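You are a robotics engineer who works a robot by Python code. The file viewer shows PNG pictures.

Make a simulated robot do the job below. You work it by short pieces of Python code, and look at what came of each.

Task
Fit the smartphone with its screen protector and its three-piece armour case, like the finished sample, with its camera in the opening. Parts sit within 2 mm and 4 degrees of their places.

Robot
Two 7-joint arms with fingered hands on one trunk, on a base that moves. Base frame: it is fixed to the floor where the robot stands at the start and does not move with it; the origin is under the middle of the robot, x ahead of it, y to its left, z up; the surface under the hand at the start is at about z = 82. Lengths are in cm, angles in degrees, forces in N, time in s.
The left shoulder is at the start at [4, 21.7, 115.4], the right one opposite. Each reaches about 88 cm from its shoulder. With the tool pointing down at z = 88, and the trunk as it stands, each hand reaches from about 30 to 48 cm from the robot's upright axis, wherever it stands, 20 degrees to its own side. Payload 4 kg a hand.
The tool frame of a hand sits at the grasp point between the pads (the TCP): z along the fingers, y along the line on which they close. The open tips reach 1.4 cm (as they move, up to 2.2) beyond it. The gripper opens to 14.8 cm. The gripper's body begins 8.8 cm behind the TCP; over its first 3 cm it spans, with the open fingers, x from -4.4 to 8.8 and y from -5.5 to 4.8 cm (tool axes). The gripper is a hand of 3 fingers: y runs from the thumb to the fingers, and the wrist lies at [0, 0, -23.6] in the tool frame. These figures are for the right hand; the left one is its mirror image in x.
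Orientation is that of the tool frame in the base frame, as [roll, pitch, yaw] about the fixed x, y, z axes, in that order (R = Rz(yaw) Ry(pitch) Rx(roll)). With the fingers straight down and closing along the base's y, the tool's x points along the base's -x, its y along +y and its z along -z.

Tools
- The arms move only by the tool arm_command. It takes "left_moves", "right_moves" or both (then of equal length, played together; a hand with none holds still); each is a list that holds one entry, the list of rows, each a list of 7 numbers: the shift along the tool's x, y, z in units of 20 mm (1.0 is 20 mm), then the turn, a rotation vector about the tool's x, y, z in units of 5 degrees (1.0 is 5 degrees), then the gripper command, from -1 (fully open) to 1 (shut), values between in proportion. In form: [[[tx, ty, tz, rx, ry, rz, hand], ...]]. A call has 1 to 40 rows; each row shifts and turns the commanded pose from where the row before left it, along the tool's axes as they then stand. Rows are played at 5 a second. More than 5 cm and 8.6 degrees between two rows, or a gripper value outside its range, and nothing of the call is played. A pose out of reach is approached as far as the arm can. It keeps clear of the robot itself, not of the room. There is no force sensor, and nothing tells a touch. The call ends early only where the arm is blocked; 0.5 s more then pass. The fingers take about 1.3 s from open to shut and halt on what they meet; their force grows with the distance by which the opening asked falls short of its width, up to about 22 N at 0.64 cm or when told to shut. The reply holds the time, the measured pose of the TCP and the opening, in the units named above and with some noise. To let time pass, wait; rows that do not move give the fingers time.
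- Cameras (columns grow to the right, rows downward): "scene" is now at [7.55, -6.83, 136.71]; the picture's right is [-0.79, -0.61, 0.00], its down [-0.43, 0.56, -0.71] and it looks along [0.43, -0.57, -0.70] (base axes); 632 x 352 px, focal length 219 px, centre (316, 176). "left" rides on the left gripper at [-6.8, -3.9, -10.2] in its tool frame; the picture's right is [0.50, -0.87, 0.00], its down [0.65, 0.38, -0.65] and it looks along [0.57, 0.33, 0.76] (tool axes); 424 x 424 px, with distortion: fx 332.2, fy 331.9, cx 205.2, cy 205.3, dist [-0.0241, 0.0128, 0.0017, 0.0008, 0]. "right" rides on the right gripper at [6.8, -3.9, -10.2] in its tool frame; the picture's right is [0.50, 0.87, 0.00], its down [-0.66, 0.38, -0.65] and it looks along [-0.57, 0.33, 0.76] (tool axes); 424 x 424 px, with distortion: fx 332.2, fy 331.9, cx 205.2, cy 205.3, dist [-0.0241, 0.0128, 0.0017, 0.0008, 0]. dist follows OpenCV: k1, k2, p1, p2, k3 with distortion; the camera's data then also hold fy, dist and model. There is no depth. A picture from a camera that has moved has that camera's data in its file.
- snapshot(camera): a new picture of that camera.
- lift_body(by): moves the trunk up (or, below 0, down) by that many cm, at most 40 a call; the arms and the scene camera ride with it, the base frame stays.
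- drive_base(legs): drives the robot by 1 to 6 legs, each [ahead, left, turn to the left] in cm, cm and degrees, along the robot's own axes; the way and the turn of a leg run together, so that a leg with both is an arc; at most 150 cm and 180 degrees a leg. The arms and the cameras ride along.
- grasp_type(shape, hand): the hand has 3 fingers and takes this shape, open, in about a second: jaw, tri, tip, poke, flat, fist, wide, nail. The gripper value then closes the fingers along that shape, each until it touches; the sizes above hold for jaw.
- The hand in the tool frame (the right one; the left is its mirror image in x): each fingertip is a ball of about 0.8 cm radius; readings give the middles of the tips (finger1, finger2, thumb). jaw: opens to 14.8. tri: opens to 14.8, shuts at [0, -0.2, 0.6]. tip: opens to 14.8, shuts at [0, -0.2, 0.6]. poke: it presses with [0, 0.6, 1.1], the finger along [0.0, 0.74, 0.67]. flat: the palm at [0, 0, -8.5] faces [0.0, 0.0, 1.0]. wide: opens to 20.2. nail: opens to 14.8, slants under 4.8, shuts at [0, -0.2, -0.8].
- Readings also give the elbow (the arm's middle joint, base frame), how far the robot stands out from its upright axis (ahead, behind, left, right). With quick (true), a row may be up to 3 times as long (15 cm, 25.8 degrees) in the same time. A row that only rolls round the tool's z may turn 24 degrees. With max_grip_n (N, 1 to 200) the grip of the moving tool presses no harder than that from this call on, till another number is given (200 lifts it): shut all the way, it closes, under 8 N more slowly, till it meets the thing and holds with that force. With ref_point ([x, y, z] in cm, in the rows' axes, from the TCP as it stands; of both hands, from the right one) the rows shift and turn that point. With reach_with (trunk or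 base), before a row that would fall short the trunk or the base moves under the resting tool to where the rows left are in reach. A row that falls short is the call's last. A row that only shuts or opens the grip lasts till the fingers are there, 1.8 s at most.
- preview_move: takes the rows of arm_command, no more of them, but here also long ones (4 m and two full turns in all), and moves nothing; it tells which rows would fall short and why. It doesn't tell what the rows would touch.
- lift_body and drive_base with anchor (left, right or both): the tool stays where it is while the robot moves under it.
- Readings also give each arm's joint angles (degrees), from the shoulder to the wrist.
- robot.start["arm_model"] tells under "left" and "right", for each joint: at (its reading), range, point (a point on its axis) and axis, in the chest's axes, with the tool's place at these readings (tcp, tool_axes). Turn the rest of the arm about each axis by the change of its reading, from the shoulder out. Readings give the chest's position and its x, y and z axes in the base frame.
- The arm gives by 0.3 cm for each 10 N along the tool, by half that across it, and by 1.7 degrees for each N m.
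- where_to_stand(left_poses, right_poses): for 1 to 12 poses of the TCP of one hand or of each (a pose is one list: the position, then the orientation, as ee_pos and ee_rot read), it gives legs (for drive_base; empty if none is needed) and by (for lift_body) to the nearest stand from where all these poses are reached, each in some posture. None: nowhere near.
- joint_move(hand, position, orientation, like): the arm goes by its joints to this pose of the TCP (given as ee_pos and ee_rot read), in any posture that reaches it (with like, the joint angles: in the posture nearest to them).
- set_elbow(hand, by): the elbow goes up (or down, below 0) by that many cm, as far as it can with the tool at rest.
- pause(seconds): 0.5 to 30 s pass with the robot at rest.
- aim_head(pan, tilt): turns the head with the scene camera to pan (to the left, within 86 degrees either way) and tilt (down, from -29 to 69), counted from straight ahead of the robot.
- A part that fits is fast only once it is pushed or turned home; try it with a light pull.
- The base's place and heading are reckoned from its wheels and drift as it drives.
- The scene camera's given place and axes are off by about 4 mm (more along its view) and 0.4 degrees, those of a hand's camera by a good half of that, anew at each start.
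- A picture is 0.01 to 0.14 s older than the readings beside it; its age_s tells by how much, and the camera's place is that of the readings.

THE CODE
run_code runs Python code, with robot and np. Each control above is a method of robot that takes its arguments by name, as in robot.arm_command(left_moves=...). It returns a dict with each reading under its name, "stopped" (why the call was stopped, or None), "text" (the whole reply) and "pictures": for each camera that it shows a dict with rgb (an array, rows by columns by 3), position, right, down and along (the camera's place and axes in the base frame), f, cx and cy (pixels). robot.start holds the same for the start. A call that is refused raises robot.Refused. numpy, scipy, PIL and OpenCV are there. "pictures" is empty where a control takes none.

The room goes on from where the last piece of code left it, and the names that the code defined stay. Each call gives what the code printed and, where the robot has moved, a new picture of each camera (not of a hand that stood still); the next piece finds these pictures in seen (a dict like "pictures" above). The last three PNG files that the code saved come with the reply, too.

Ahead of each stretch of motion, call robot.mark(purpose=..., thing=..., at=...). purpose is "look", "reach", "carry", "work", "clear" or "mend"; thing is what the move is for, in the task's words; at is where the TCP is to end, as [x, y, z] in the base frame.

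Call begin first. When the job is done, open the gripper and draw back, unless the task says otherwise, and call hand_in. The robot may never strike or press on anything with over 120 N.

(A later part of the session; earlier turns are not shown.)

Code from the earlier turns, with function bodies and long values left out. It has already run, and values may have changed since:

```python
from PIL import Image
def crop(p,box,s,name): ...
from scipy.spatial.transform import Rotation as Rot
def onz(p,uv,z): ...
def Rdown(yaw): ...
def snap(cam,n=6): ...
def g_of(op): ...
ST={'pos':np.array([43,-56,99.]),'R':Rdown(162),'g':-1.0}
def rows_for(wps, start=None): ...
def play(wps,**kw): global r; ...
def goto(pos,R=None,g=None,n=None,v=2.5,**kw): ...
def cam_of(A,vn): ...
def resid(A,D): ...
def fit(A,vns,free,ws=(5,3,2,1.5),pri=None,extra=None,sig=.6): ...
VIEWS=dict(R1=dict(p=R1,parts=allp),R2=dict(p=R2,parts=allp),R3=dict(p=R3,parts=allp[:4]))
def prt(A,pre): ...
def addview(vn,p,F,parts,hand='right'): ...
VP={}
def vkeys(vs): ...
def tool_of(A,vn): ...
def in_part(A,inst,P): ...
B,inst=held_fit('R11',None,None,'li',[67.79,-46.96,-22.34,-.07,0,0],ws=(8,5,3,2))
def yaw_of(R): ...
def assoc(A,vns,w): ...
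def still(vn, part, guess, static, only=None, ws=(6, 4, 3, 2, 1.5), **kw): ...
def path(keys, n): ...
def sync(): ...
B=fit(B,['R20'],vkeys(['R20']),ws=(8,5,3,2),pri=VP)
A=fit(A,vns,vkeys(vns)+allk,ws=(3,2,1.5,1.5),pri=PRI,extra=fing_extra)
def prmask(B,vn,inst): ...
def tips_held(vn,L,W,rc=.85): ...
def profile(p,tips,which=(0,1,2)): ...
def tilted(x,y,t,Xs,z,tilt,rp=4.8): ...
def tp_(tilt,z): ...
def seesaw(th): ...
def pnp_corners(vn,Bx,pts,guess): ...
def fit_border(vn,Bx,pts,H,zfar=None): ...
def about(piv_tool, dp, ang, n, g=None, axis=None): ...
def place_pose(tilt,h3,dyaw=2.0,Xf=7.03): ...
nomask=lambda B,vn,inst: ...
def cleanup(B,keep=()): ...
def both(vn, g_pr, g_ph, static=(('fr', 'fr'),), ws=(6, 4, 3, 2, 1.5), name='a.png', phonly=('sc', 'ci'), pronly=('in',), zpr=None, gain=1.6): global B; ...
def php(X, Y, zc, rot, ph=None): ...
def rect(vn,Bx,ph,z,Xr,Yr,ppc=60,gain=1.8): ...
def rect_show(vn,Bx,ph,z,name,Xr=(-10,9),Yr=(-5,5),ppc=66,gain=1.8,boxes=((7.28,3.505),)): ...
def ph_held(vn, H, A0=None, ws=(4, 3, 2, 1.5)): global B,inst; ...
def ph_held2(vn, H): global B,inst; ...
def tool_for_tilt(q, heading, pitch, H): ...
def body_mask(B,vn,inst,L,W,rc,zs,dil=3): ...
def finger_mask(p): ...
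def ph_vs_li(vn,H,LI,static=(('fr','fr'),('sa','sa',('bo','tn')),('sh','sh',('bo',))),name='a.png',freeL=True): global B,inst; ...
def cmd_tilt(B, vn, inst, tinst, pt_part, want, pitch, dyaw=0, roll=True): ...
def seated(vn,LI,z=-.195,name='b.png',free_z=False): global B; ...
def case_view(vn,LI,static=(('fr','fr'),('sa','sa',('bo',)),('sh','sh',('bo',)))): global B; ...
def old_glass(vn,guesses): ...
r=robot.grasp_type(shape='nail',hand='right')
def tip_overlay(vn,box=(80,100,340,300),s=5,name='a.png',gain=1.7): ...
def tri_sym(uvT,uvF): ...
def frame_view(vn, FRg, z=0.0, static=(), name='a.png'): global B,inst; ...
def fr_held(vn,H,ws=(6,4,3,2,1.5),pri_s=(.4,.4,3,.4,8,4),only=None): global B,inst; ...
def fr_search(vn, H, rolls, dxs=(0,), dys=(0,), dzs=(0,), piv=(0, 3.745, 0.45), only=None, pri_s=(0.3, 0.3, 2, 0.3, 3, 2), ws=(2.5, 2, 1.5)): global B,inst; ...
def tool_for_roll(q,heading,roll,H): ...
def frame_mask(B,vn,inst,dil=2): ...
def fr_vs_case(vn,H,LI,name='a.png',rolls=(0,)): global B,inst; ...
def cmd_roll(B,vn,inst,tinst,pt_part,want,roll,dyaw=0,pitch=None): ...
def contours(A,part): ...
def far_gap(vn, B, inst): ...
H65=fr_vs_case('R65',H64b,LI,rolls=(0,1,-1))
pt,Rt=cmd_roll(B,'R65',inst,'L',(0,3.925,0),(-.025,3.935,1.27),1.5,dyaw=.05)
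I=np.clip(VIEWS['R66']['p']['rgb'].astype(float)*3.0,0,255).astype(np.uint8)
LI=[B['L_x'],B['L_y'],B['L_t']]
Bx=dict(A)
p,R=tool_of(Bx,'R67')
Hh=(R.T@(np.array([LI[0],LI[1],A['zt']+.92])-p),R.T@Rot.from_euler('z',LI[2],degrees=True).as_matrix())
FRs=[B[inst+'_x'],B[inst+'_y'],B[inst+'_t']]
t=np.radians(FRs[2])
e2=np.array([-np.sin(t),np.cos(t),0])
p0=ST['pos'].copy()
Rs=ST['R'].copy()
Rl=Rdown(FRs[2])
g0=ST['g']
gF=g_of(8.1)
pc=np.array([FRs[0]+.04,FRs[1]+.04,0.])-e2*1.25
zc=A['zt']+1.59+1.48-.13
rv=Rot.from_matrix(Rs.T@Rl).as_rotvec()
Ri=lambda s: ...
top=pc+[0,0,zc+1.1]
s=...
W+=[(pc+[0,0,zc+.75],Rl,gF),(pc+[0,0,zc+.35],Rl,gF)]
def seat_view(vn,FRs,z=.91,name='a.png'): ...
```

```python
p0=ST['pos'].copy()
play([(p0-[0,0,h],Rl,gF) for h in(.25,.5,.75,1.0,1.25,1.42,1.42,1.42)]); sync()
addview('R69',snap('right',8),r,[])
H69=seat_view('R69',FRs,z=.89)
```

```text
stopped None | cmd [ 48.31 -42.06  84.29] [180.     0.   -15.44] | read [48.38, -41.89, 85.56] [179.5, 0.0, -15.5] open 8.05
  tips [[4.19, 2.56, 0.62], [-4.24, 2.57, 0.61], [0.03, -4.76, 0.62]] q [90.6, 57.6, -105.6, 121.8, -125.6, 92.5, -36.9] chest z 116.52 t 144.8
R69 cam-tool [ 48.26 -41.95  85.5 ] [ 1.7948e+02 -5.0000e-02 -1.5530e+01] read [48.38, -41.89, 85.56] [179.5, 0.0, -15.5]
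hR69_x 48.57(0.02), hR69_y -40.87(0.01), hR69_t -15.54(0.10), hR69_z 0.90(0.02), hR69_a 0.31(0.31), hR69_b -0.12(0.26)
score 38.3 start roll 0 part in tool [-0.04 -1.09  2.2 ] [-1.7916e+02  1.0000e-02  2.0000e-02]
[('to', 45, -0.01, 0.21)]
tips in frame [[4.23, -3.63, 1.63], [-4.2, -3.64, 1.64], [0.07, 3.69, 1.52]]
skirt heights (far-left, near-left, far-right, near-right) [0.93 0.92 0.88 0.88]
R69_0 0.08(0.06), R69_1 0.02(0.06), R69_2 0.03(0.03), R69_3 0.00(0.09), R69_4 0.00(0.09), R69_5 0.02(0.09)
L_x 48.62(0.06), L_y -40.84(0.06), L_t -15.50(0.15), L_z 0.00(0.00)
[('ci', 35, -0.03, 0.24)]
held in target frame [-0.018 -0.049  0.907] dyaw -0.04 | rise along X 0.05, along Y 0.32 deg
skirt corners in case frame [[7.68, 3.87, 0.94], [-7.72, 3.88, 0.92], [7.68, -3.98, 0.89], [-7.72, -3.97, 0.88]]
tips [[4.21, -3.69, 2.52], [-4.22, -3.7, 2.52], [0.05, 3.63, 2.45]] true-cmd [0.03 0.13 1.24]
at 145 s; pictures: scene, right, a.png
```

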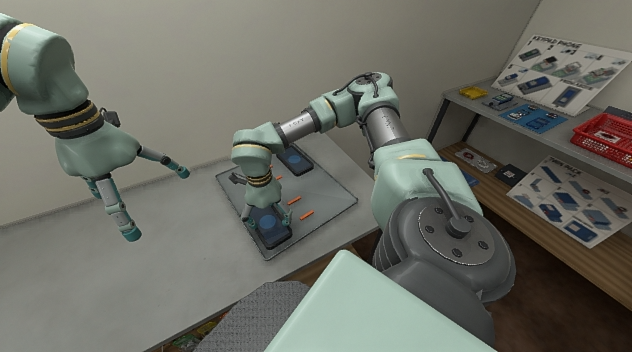

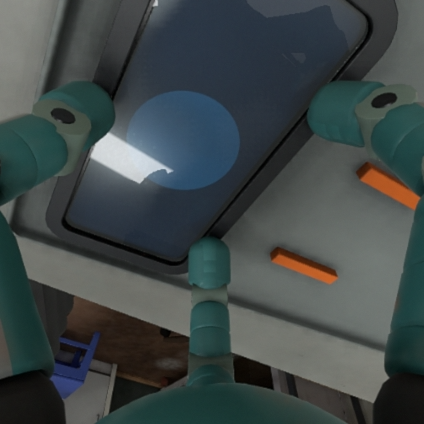

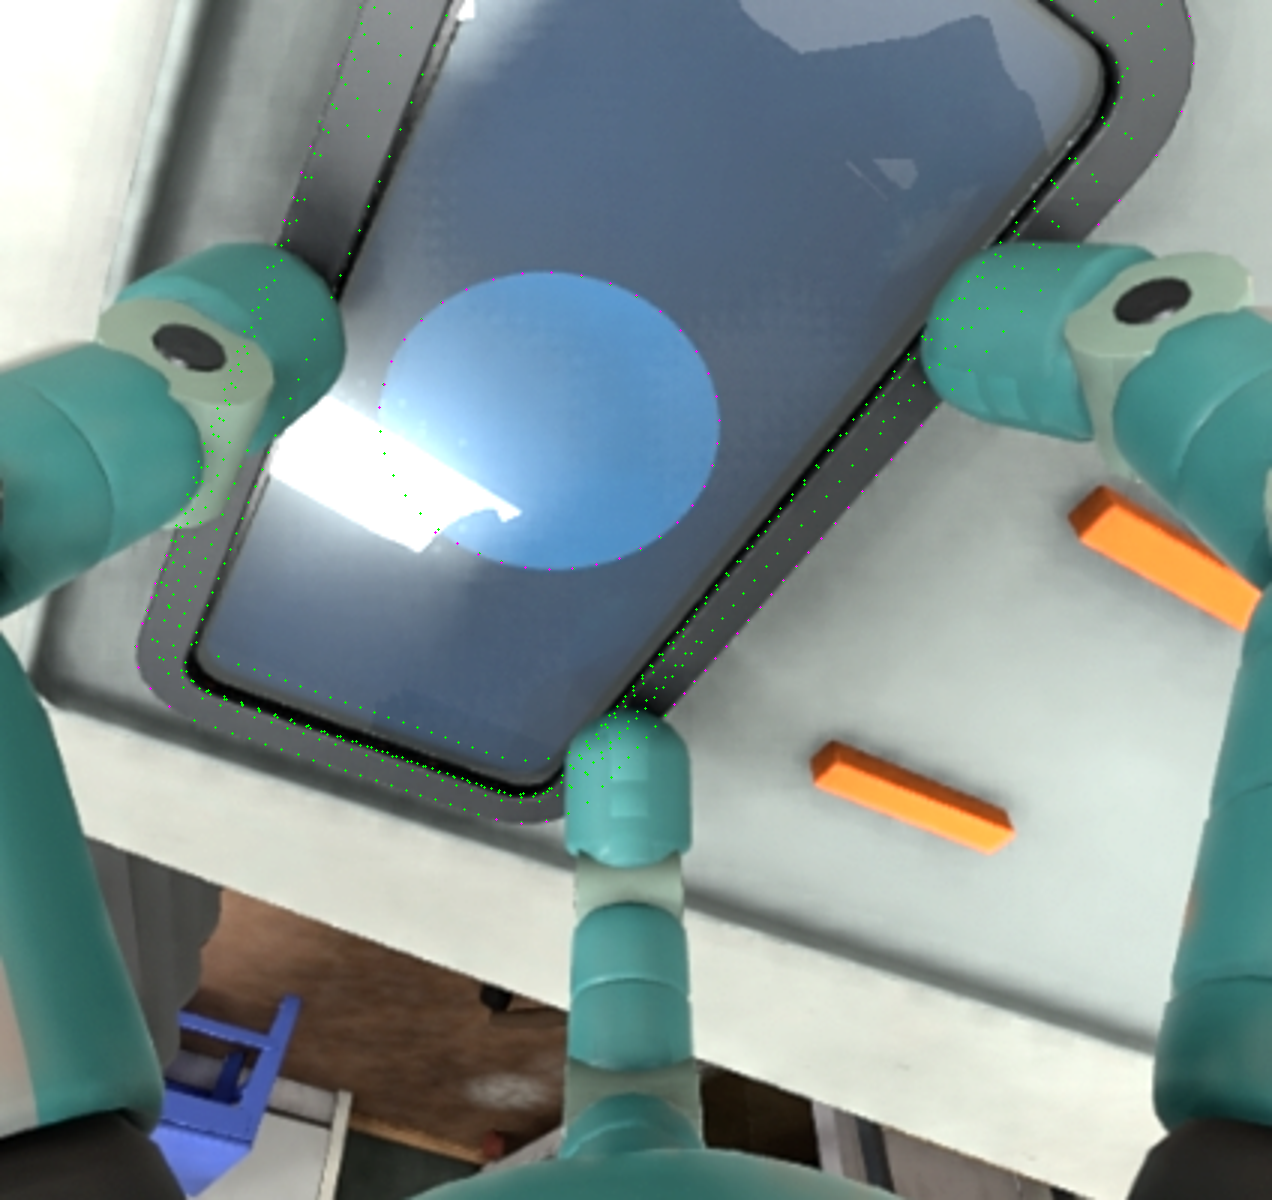

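```python
c=cam_of(B,'R69'); 
print('tray rim',in_part(B,'L',np.array([onz(c,np.array(u)/3.,A['zt']+.5) for u in ([180,20],[140,200],[45,600])]).reshape(3,3)).round(2))
FRs=[B[inst+'_x'],B[inst+'_y'],B[inst+'_t']]
p0=ST['pos'].copy(); y0=ST['yaw']; gO=g_of(2*6.3-1.55)
pg,Rg=php(2.85,0,1.38,0,FRs); pg=pg+[.02,.0,-.16]; ye=y0+((yaw_of(Rg)-y0+180)%360-180)
robot.mark(purpose='work',thing='front frame, light pull to try that it is fast',at=pg.tolist())
W=[(p0+[0,0,.7],Rl,gF),(p0+[0,0,1.45],Rl,gF)]
keep=dict(ST); ST.update(pos=W[-1][0])
W+=path([((p0+pg)/2*[1,1,0]+[0,0,86.5],(y0+ye)/2,(gF+gO)/2-.05),(pg+[0,0,1.7],ye,gO),(pg,ye,gO)],10)
ST.update(keep)
for w in W:
    tp=[w[0]+w[1]@np.array([((1-w[2])*7.4+1.55)/2*np.cos(a),((1-w[2])*7.4+1.55)/2*np.sin(a),.6]) for a in np.radians([30,150,270])]
    print(np.round(in_part(B,'L',tp),2).tolist())
print(y0,ye)
```

```text
tray rim [[ 2.17  5.92  0.5 ]
 [-0.06  5.85  0.5 ]
 [-7.53  5.75  0.5 ]]
[[4.2, -3.66, 1.97], [-4.15, -3.67, 1.97], [0.02, 3.57, 1.97]]
[[4.2, -3.66, 2.72], [-4.15, -3.67, 2.72], [0.02, 3.57, 2.72]]
[[4.95, -3.35, 3.04], [-3.86, -3.94, 3.04], [0.04, 3.98, 3.04]]
[[5.66, -2.99, 3.28], [-3.5, -4.2, 3.28], [0.03, 4.34, 3.28]]
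[[6.35, -2.58, 3.43], [-3.09, -4.47, 3.43], [-0.0, 4.65, 3.43]]
[[6.99, -2.13, 3.48], [-2.62, -4.72, 3.48], [-0.05, 4.9, 3.48]]
[[7.7, -1.55, 3.44], [-1.99, -4.98, 3.44], [-0.12, 5.12, 3.44]]
[[8.41, -0.86, 3.32], [-1.23, -5.24, 3.32], [-0.2, 5.3, 3.32]]
[[8.95, -0.28, 3.14], [-0.57, -5.43, 3.14], [-0.27, 5.39, 3.14]]
[[9.15, -0.05, 2.89], [-0.3, -5.5, 2.89], [-0.3, 5.41, 2.89]]
[[9.15, -0.05, 2.24], [-0.3, -5.5, 2.24], [-0.3, 5.41, 2.24]]
[[9.15, -0.05, 1.2], [-0.3, -5.5, 1.2], [-0.3, 5.41, 1.2]]
344.56059436877894 374.4638225483274
at 145 s; pictures: none, as the robot has not moved
```

```python
gO=g_of(2*6.1-1.55); pg,Rg=php(2.95,0,1.42,0,FRs); pg=pg+[.02,.02,-.16]
W=[(p0+[0,0,.7],Rl,gF),(p0+[0,0,1.45],Rl,gF)]
keep=dict(ST); ST.update(pos=W[-1][0])
W+=path([((p0+pg)/2*[1,1,0]+[0,0,86.5],(y0+ye)/2,(gF+gO)/2-.05),(pg+[0,0,1.7],ye,gO),(pg+[0,0,.3],ye,gO)],10)+[(pg,Rdown(ye),gO)]
ST.update(keep)
play(W); sync()
FAR=['rise']
addview('R70',snap('right',8),r,[])
H70=seat_view('R70',FRs,z=.9)
```

```text
stopped None | cmd [ 51.45 -41.66  84.26] [180.     0.    14.46] | read [51.58, -41.45, 84.57] [-179.8, 0.3, 14.4] open 10.67
  tips [[5.17, 3.12, 0.57], [-5.29, 3.12, 0.66], [0.05, -6.07, 0.62]] q [92.2, 53.9, -108.8, 114.8, -121.9, 88.2, -68.8] chest z 116.38 t 147.7
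R70 cam-tool [ 51.51 -41.6   84.69] [-179.72    0.34   14.41] read [51.58, -41.45, 84.57] [-179.8, 0.3, 14.4]
hR70_x 48.61(0.01), hR70_y -40.75(0.03), hR70_t -15.50(0.07), hR70_z 0.91(0.06), hR70_a 1.06(0.43), hR70_b -0.38(0.17)
score 113.6 start roll 0 part in tool [-2.64 -1.47  1.32] [-178.92    0.48   29.91]
[('to', 57, 0.03, 0.13), ('tn', 28, 0.0, 0.28), ('ti', 39, 0.05, 0.21), ('fe', 14, -0.14, 0.14)]
tips in frame [[9.07, -0.07, 0.67], [-0.0, -5.29, 0.76], [0.05, 5.34, 0.6]]
skirt heights (far-left, near-left, far-right, near-right) [1.   0.99 0.84 0.82]
R70_0 0.03(0.06), R70_1 0.04(0.06), R70_2 0.02(0.02), R70_3 -0.06(0.09), R70_4 -0.06(0.08), R70_5 0.02(0.08)
L_x 48.65(0.06), L_y -40.79(0.06), L_t -15.55(0.10), L_z 0.00(0.00)
[('dot', 20, -0.17, 0.21), ('ci', 40, -0.07, 0.22), ('bo', 22, 0.15, 0.1)]
held in target frame [-0.027 -0.018  0.993] dyaw 0.07 | rise along X 0.11, along Y 1.10 deg
skirt corners in case frame [[7.67, 3.92, 1.08], [-7.73, 3.9, 1.05], [7.68, -3.93, 0.93], [-7.72, -3.95, 0.9]]
tips [[9.04, -0.09, 1.68], [-0.02, -5.32, 1.65], [0.01, 5.31, 1.69]] true-cmd [0.1  0.09 0.45]
at 148 s; pictures: scene, right, a.png
```

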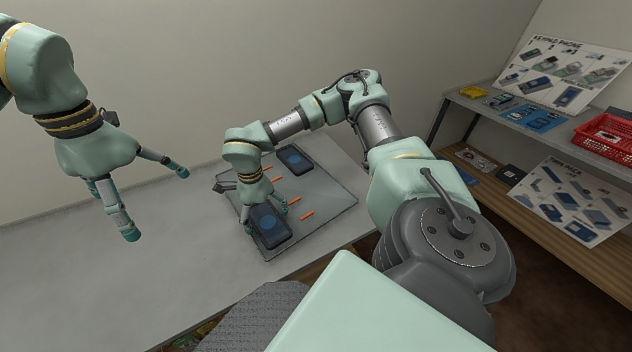

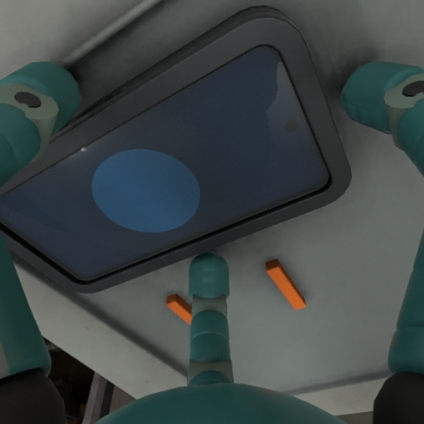

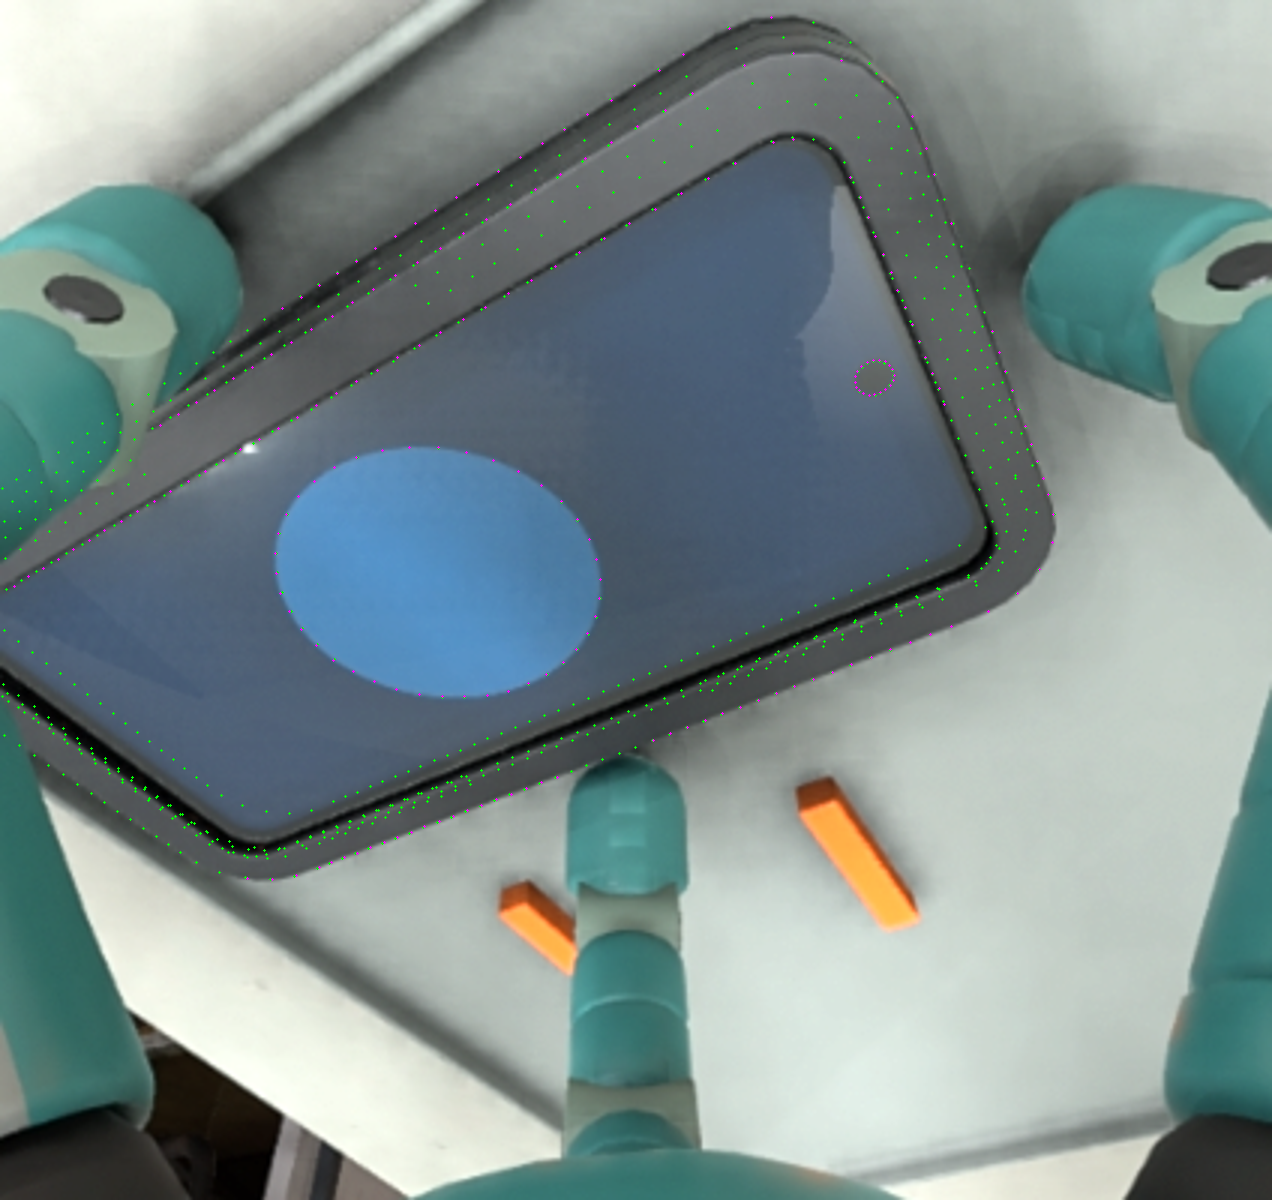

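```python
p0=ST['pos'].copy(); Rs=ST['R'].copy(); p1=p0+[0,0,-.1]
play([(p0,Rs,g_of(10.15)),(p1,Rs,g_of(10.15)),(p1,Rs,g_of(10.15)),(p1,Rs,1.),(p1,Rs,1.),(p1,Rs,1.)],max_grip_n=7.9); sync()
addview('R71',snap('right',8),r,[])
H71=seat_view('R71',[B[inst+'_x'],B[inst+'_y'],B[inst+'_t']],z=.9)
```

```text
stopped None | cmd [ 51.45 -41.66  84.16] [180.     0.    14.46] | read [51.41, -41.66, 84.42] [-179.9, 0.3, 14.4] open 9.24
  tips [[4.5, 2.57, 0.62], [-4.72, 2.76, 0.58], [0.09, -5.55, 0.63]] q [92.0, 53.9, -108.8, 114.9, -122.1, 88.1, -68.5] chest z 116.38 t 149.8
R71 cam-tool [ 51.39 -41.61  84.37] [-179.92    0.27   14.41] read [51.41, -41.66, 84.42] [-179.9, 0.3, 14.4]
hR71_x 48.56(0.03), hR71_y -40.72(0.04), hR71_t -15.62(0.13), hR71_z 1.11(0.07), hR71_a 2.02(0.54), hR71_b -0.54(0.21)
score 71.2 start roll 0 part in tool [-2.52 -1.59  0.88] [-177.84    0.27   30.03]
[('to', 37, -0.02, 0.21), ('tn', 17, 0.04, 0.15), ('bo', 1, -0.87, 0.0), ('ti', 25, -0.0, 0.12)]
tips in frame [[8.16, -0.08, 0.23], [0.27, -4.85, 0.48], [0.28, 4.74, 0.07]]
skirt heights (far-left, near-left, far-right, near-right) [1.25 1.26 0.95 0.96]
R71_0 0.11(0.06), R71_1 -0.07(0.06), R71_2 0.04(0.02), R71_3 -0.02(0.09), R71_4 -0.03(0.08), R71_5 0.05(0.08)
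L_x 48.46(0.06), L_y -40.77(0.06), L_t -15.58(0.10), L_z 0.00(0.00)
[('dot', 20, -0.24, 0.15), ('ci', 40, -0.02, 0.14), ('bo', 19, 0.15, 0.26)]
held in target frame [0.207 0.055 1.12 ] dyaw 0.02 | rise along X 0.03, along Y 2.08 deg
skirt corners in case frame [[7.91, 3.98, 1.27], [-7.49, 3.98, 1.26], [7.91, -3.87, 0.98], [-7.49, -3.87, 0.97]]
tips [[8.36, -0.03, 1.35], [0.48, -4.81, 1.43], [0.48, 4.79, 1.36]] true-cmd [ 0.06 -0.03  0.25]
at 150 s; pictures: scene, right, a.png
```

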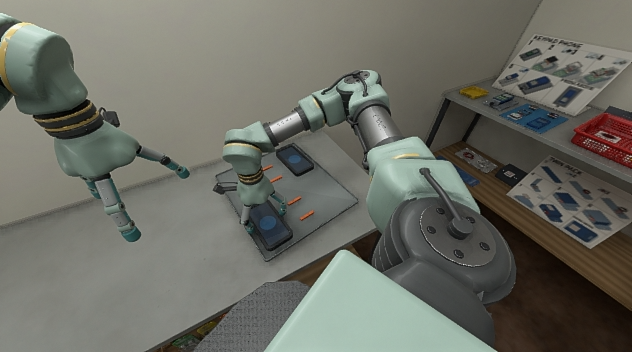

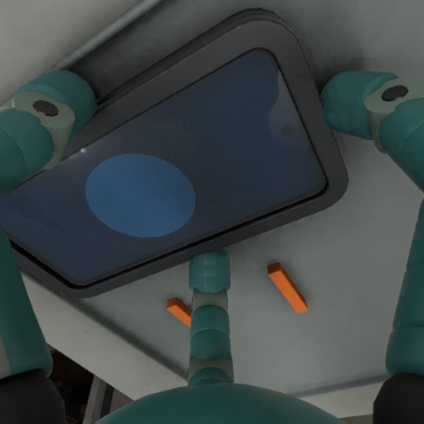

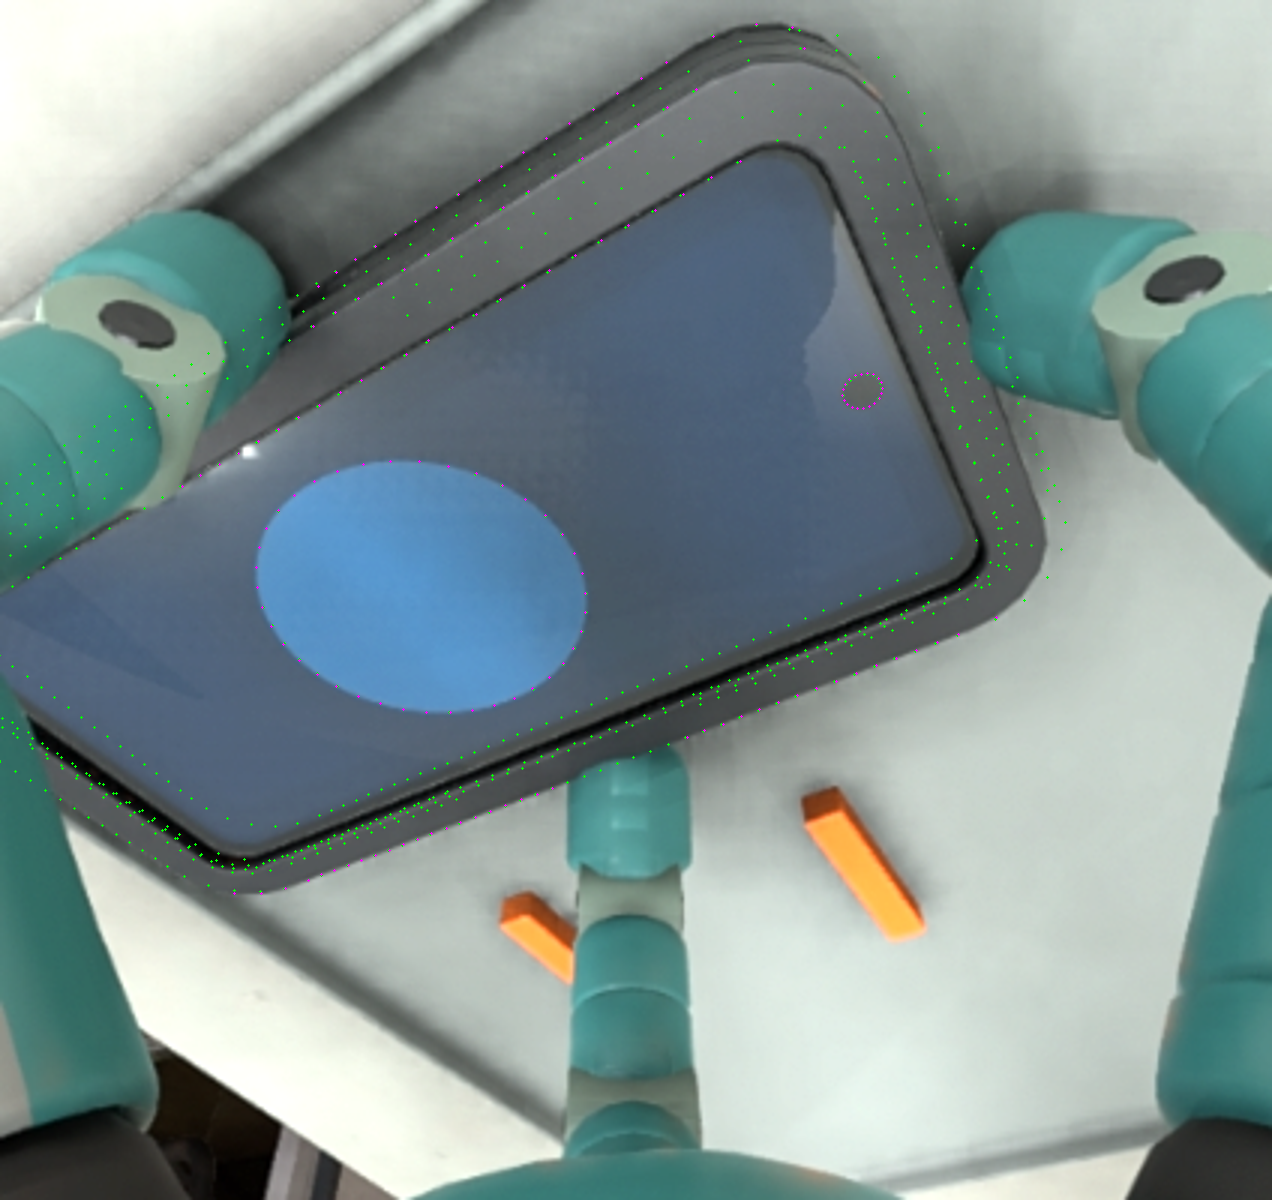

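```python
LI=[B['L_x'],B['L_y'],B['L_t']]
p0=ST['pos'].copy()
play([(p0+[0,0,.2],Rs,1.),(p0+[0,0,.45],Rs,1.),(p0+[0,0,.65],Rs,1.)]); sync()
addview('R72',snap('right',8),r,[])
I1=np.clip(VIEWS['R71']['p']['rgb'].astype(float)*2.2,0,255).astype(np.uint8); I2=np.clip(VIEWS['R72']['p']['rgb'].astype(float)*2.2,0,255).astype(np.uint8)
crop(np.vstack([I1[0:150,60:380],I2[0:150,60:380]]),(0,0,320,300),4,'a.png')
M=np.stack([I1.mean(2),I2.mean(2),I2.mean(2)],2).astype(np.uint8); crop(M,(0,0,424,340),3,'b.png')
s=snap('scene',10); crop(np.clip(s['rgb']*1.8,0,255).astype(np.uint8),(225,185,305,260),14,'c.png')
```

```text
stopped None | cmd [ 51.45 -41.66  84.81] [180.     0.    14.46] | read [51.5, -41.64, 84.97] [-179.9, 0.3, 14.4] open 9.12
  tips [[4.46, 2.67, 0.54], [-4.56, 2.71, 0.51], [0.09, -5.55, 0.63]] q [92.6, 54.1, -108.7, 115.3, -121.9, 88.7, -68.7] chest z 116.38 t 150.9
R72 cam-tool [ 51.51 -41.57  84.88] [-179.98    0.28   14.38] read [51.5, -41.64, 84.97] [-179.9, 0.3, 14.4]
at 151 s; pictures: scene, right, a.png, b.png, c.png
```

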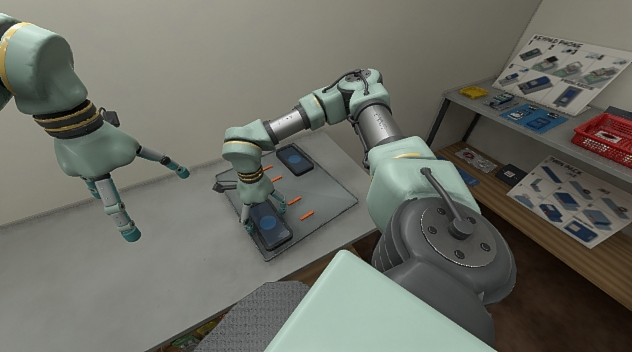

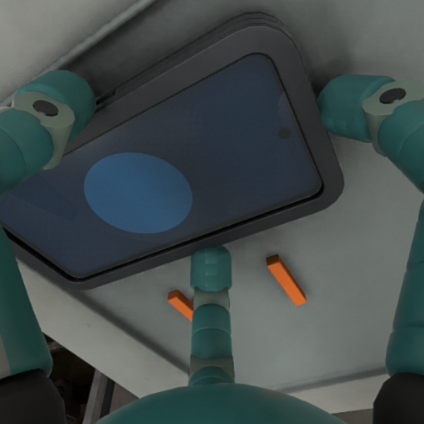

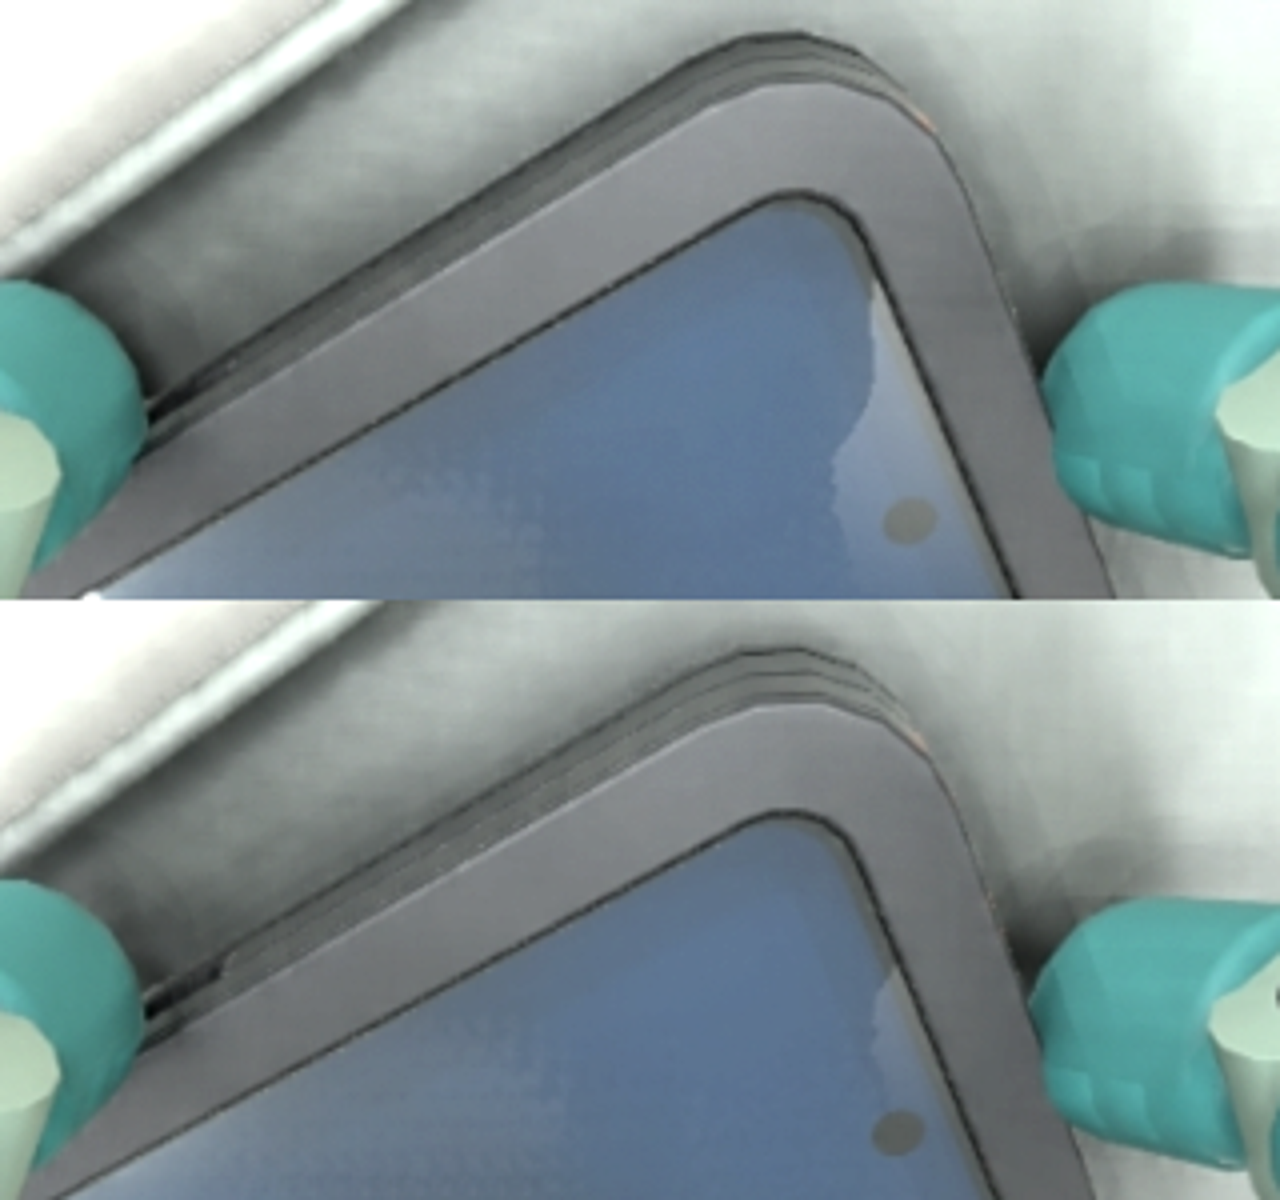

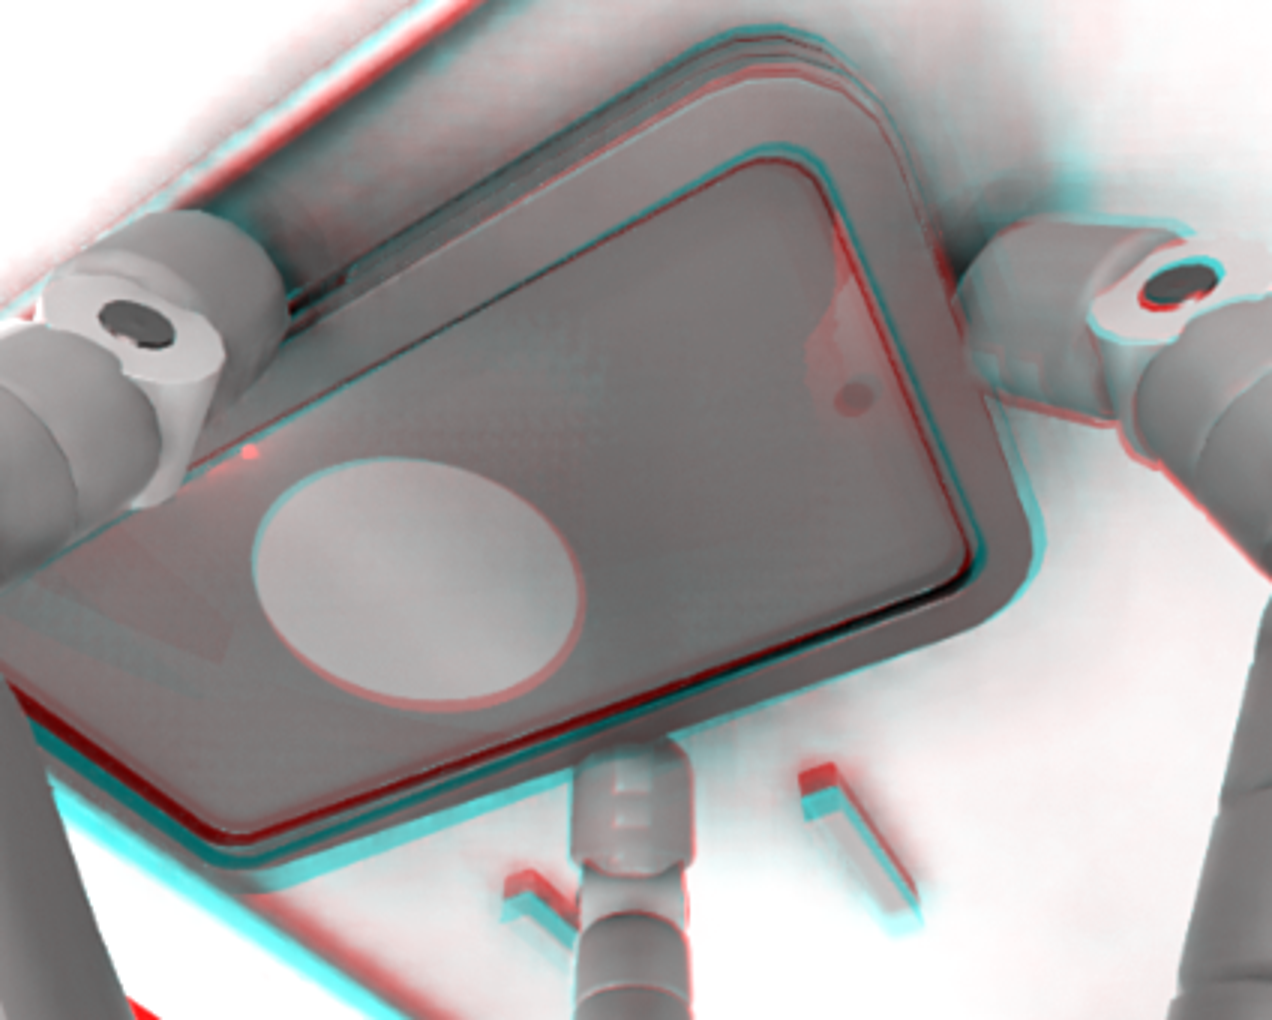

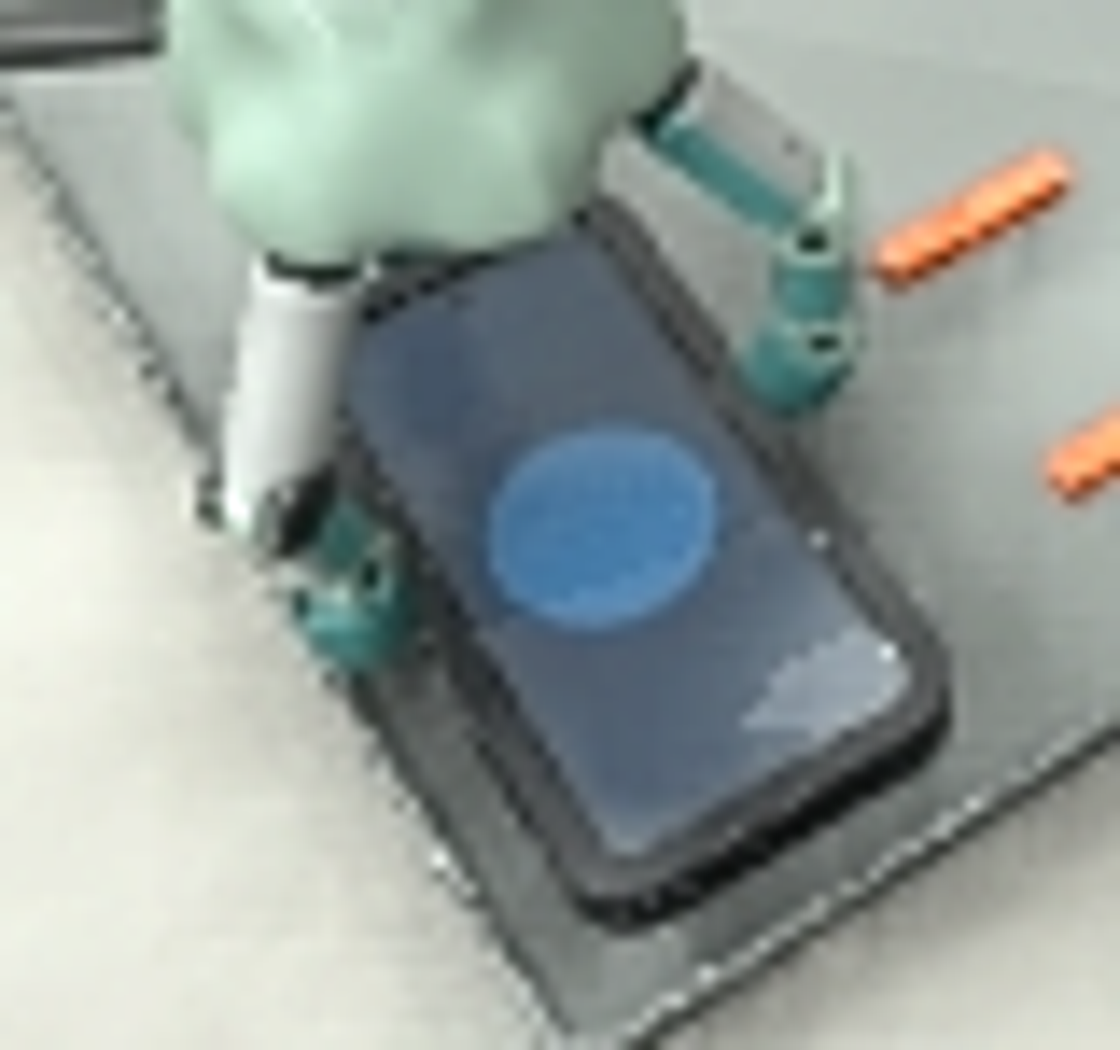

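```python
p1=ST['pos'].copy()
play([(p1-[0,0,.25],Rs,1.),(p1-[0,0,.5],Rs,1.),(p1-[0,0,.66],Rs,1.),(p1-[0,0,.68],Rs,1.)]); sync()
p0=ST['pos'].copy(); y0=ST['yaw']; gO=g_of(10.4)
pe=p0+[-3.5,1.0,13.]
robot.mark(purpose='clear',thing='smartphone in its case',at=pe.tolist())
W=[(p0,Rs,g_of(9.85)),(p0,Rs,gO),(p0+[0,0,.1],Rs,gO),(p0+[0,0,.7],Rs,gO)]
keep=dict(ST); ST.update(pos=W[-1][0],g=gO)
W+=path([(p0+[0,0,3.],y0,gO),(p0+[-1.5,.4,8.5],y0,-.85),(pe,y0,-1.)],9)
ST.update(keep)
print(robot.preview_move(right_moves=[rows_for(W)])['text'])
play(W,max_grip_n=200); sync()
addview('R73',snap('right',10),r,[])
crop(np.clip(VIEWS['R73']['p']['rgb']*1.7,0,255).astype(np.uint8),(0,0,424,424),3,'a.png')
s=snap('scene',10); crop(np.clip(s['rgb']*1.6,0,255).astype(np.uint8),(200,120,380,275),7,'c.png')
```

```text
stopped None | cmd [ 51.45 -41.66  84.13] [180.     0.    14.46] | read [51.55, -41.61, 84.38] [-179.8, 0.5, 14.5] open 9.12
  tips [[4.41, 2.48, 0.53], [-4.56, 2.71, 0.51], [0.09, -5.55, 0.63]] q [92.0, 53.9, -108.8, 114.8, -122.0, 88.2, -68.7] chest z 116.39 t 152.1
every row is in reach
right fingertips at the last pose, as now bent (base frame): [[52.8, -42.0, 96.7], [44.2, -44.4, 96.7], [46.6, -35.3, 96.7]]
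stopped None | cmd [ 47.95 -40.66  97.13] [180.     0.    14.46] | read [47.84, -40.57, 97.28] [-179.9, 0.3, 14.4] open 14.78
  tips [[7.1, 4.09, 0.55], [-7.01, 4.03, 0.63], [0.03, -8.26, 0.66]] q [108.0, 56.9, -103.7, 124.6, -113.6, 103.7, -70.7] chest z 116.38 t 156.0
R73 cam-tool [ 47.86 -40.59  97.3 ] [-179.9     0.25   14.41] read [47.84, -40.57, 97.28] [-179.9, 0.3, 14.4]
at 156 s; pictures: scene, right, a.png, c.png
```

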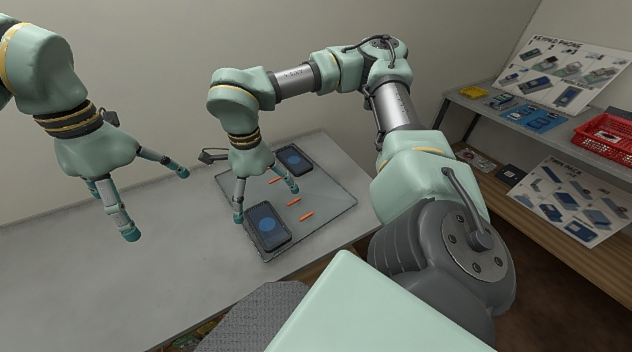

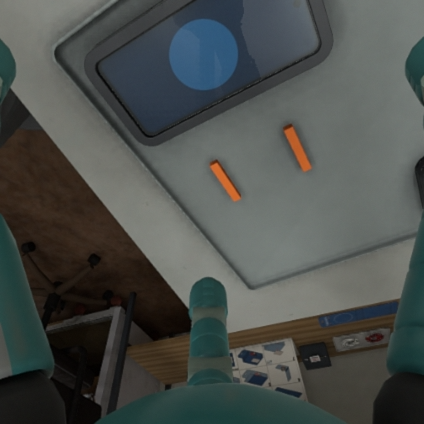

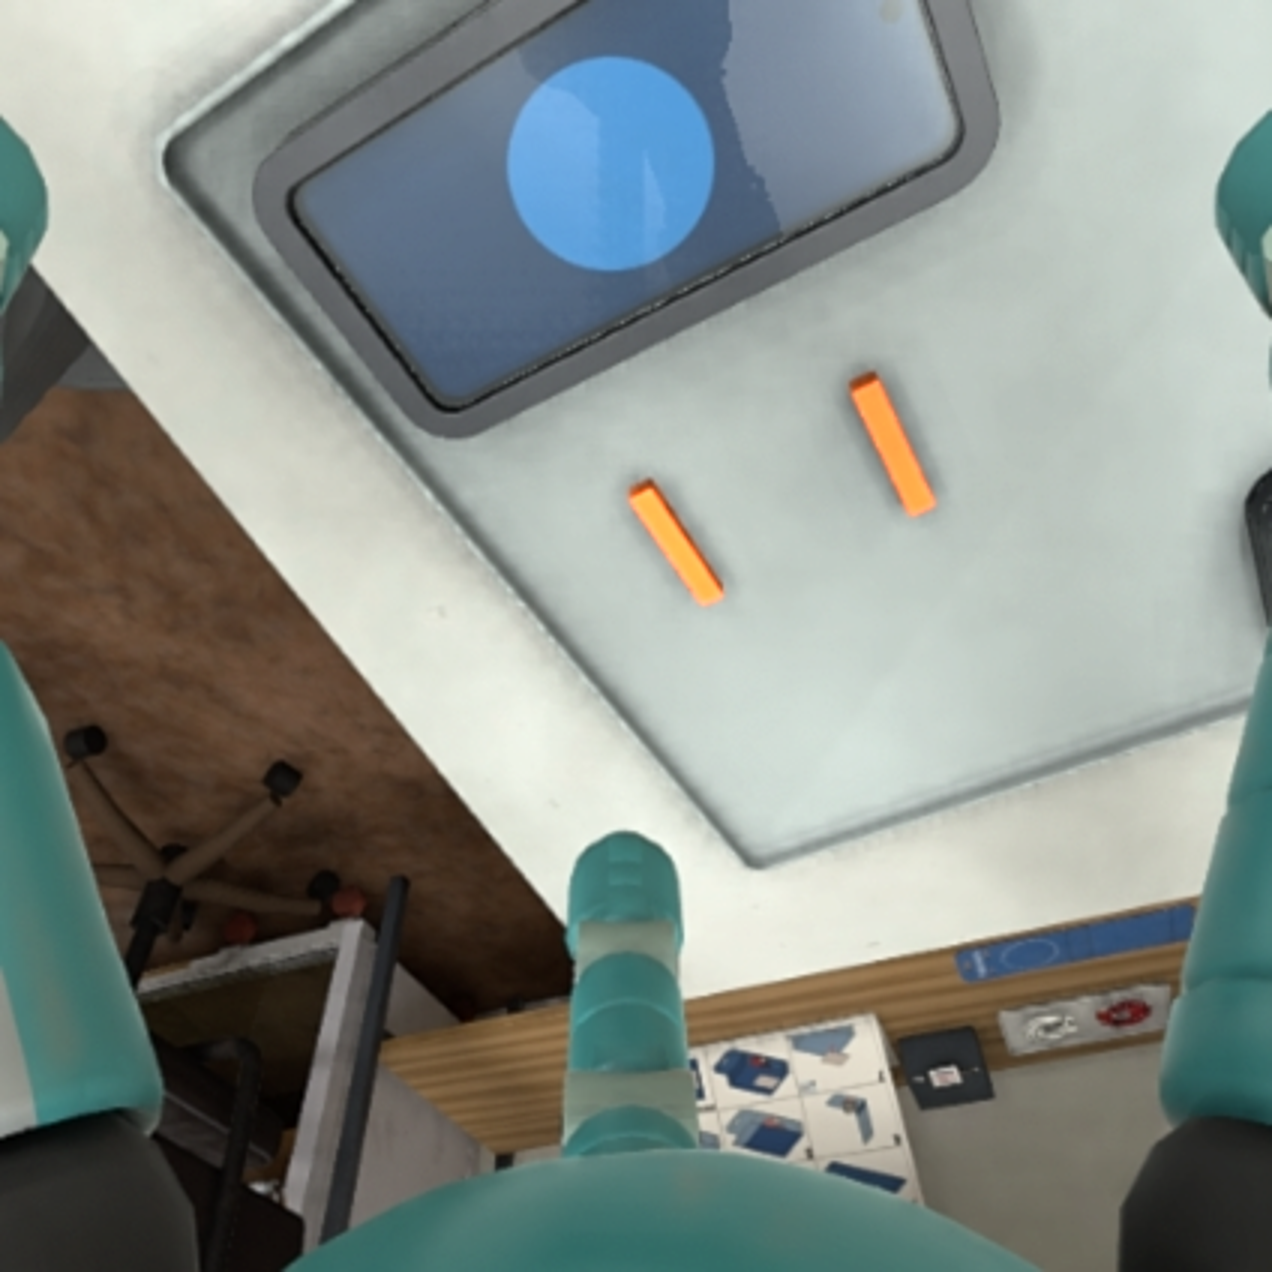

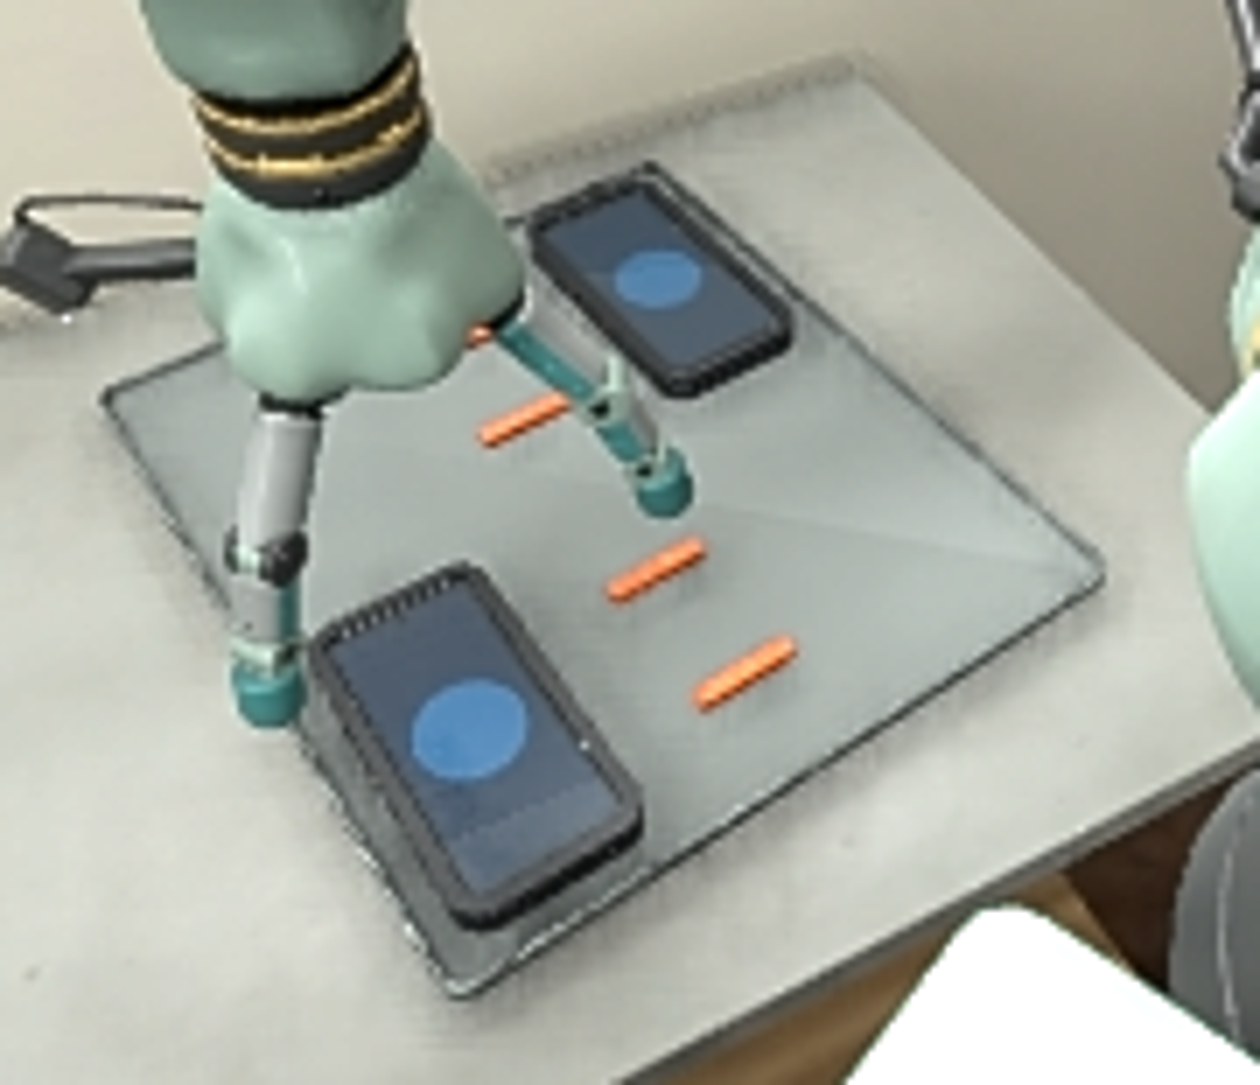

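```python
Bx=dict(A)
for k in vkeys(['R73']): Bx.setdefault(k,VP[k][0])
p,R=tool_of(Bx,'R73')
best=None
for dx in(-.15,0,.15):
  for dy in(-.12,0,.12):
    Bt=dict(Bx); Bt.update(P_x=LI[0]+dx,P_y=LI[1]+dy,P_t=LI[2],P_z=-.25); VIEWS['R73']['parts']=[('ph','P',('ci',))]; VIEWS['R73']['hide']={}
    Bt=fit(Bt,['R73'],['P_x','P_y'],ws=(6,4,2,1.5)); e=np.concatenate(resid(Bt,Bt['_D']))
    if best is None or np.exp(-(e/.5)**2).sum()>best[0]: best=(np.exp(-(e/.5)**2).sum(),Bt)
Bt=best[1]; prt(Bt,'P_')
Bt.update(F_x=Bt['P_x']-.04,F_y=Bt['P_y']-.01,F_t=LI[2],F_z=.9); VIEWS['R73']['parts']=[('fr','F',('to',))]
Bt=fit(Bt,['R73'],['F_x','F_y','F_t','F_z'],ws=(4,3,2,1.5)); prt(Bt,'F_'); print([(e[4],len(x),round(float(np.std(x)),2)) for e,x in zip(Bt['_D'],resid(Bt,Bt['_D']))])
print('phone in frame',in_part(Bt,'F',[Bt['P_x'],Bt['P_y'],0])[0,:2].round(3),'frame top over tray',round(Bt['F_z']+A['fr_h'],2))
Ia=rect('R73',Bt,[Bt['F_x'],Bt['F_y'],Bt['F_t']],1.55,(-9,9),(-4.8,4.8),60,2.0)
out=[Ia]
for vn in('R20',):
    Bs=dict(A)
    for k in vkeys([vn]): Bs.setdefault(k,VP[k][0])
    out.append(rect(vn,Bs,[A['sa_x'],A['sa_y'],A['sa_t']],1.6,(-9,9),(-4.8,4.8),60,2.0))
Image.fromarray(np.vstack(out)).save('a.png')
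Bs=dict(A); Bs.update({k:VP[k][0] for k in vkeys(['R68'])})
Image.fromarray(np.vstack([rect('R68',Bs,FRs,1.55,(-9,9),(-4.8,4.8),60,2.0),rect('R70',dict(A,**{k:VP[k][0] for k in vkeys(['R70'])}),[48.61,-40.82,-15.5],1.55,(-9,9),(-4.8,4.8),60,2.0)])).save('b.png')
```

```text
P_x 48.09(0.01), P_y -40.19(0.01), P_t -15.58(0.00), P_z -0.25(0.00)
F_x 48.07(0.01), F_y -40.16(0.01), F_t -16.80(0.10), F_z 1.02(0.02)
[('to', 79, 0.09)]
phone in frame [ 0.03  -0.017] frame top over tray 1.71
at 156 s; pictures: a.png, b.png
```

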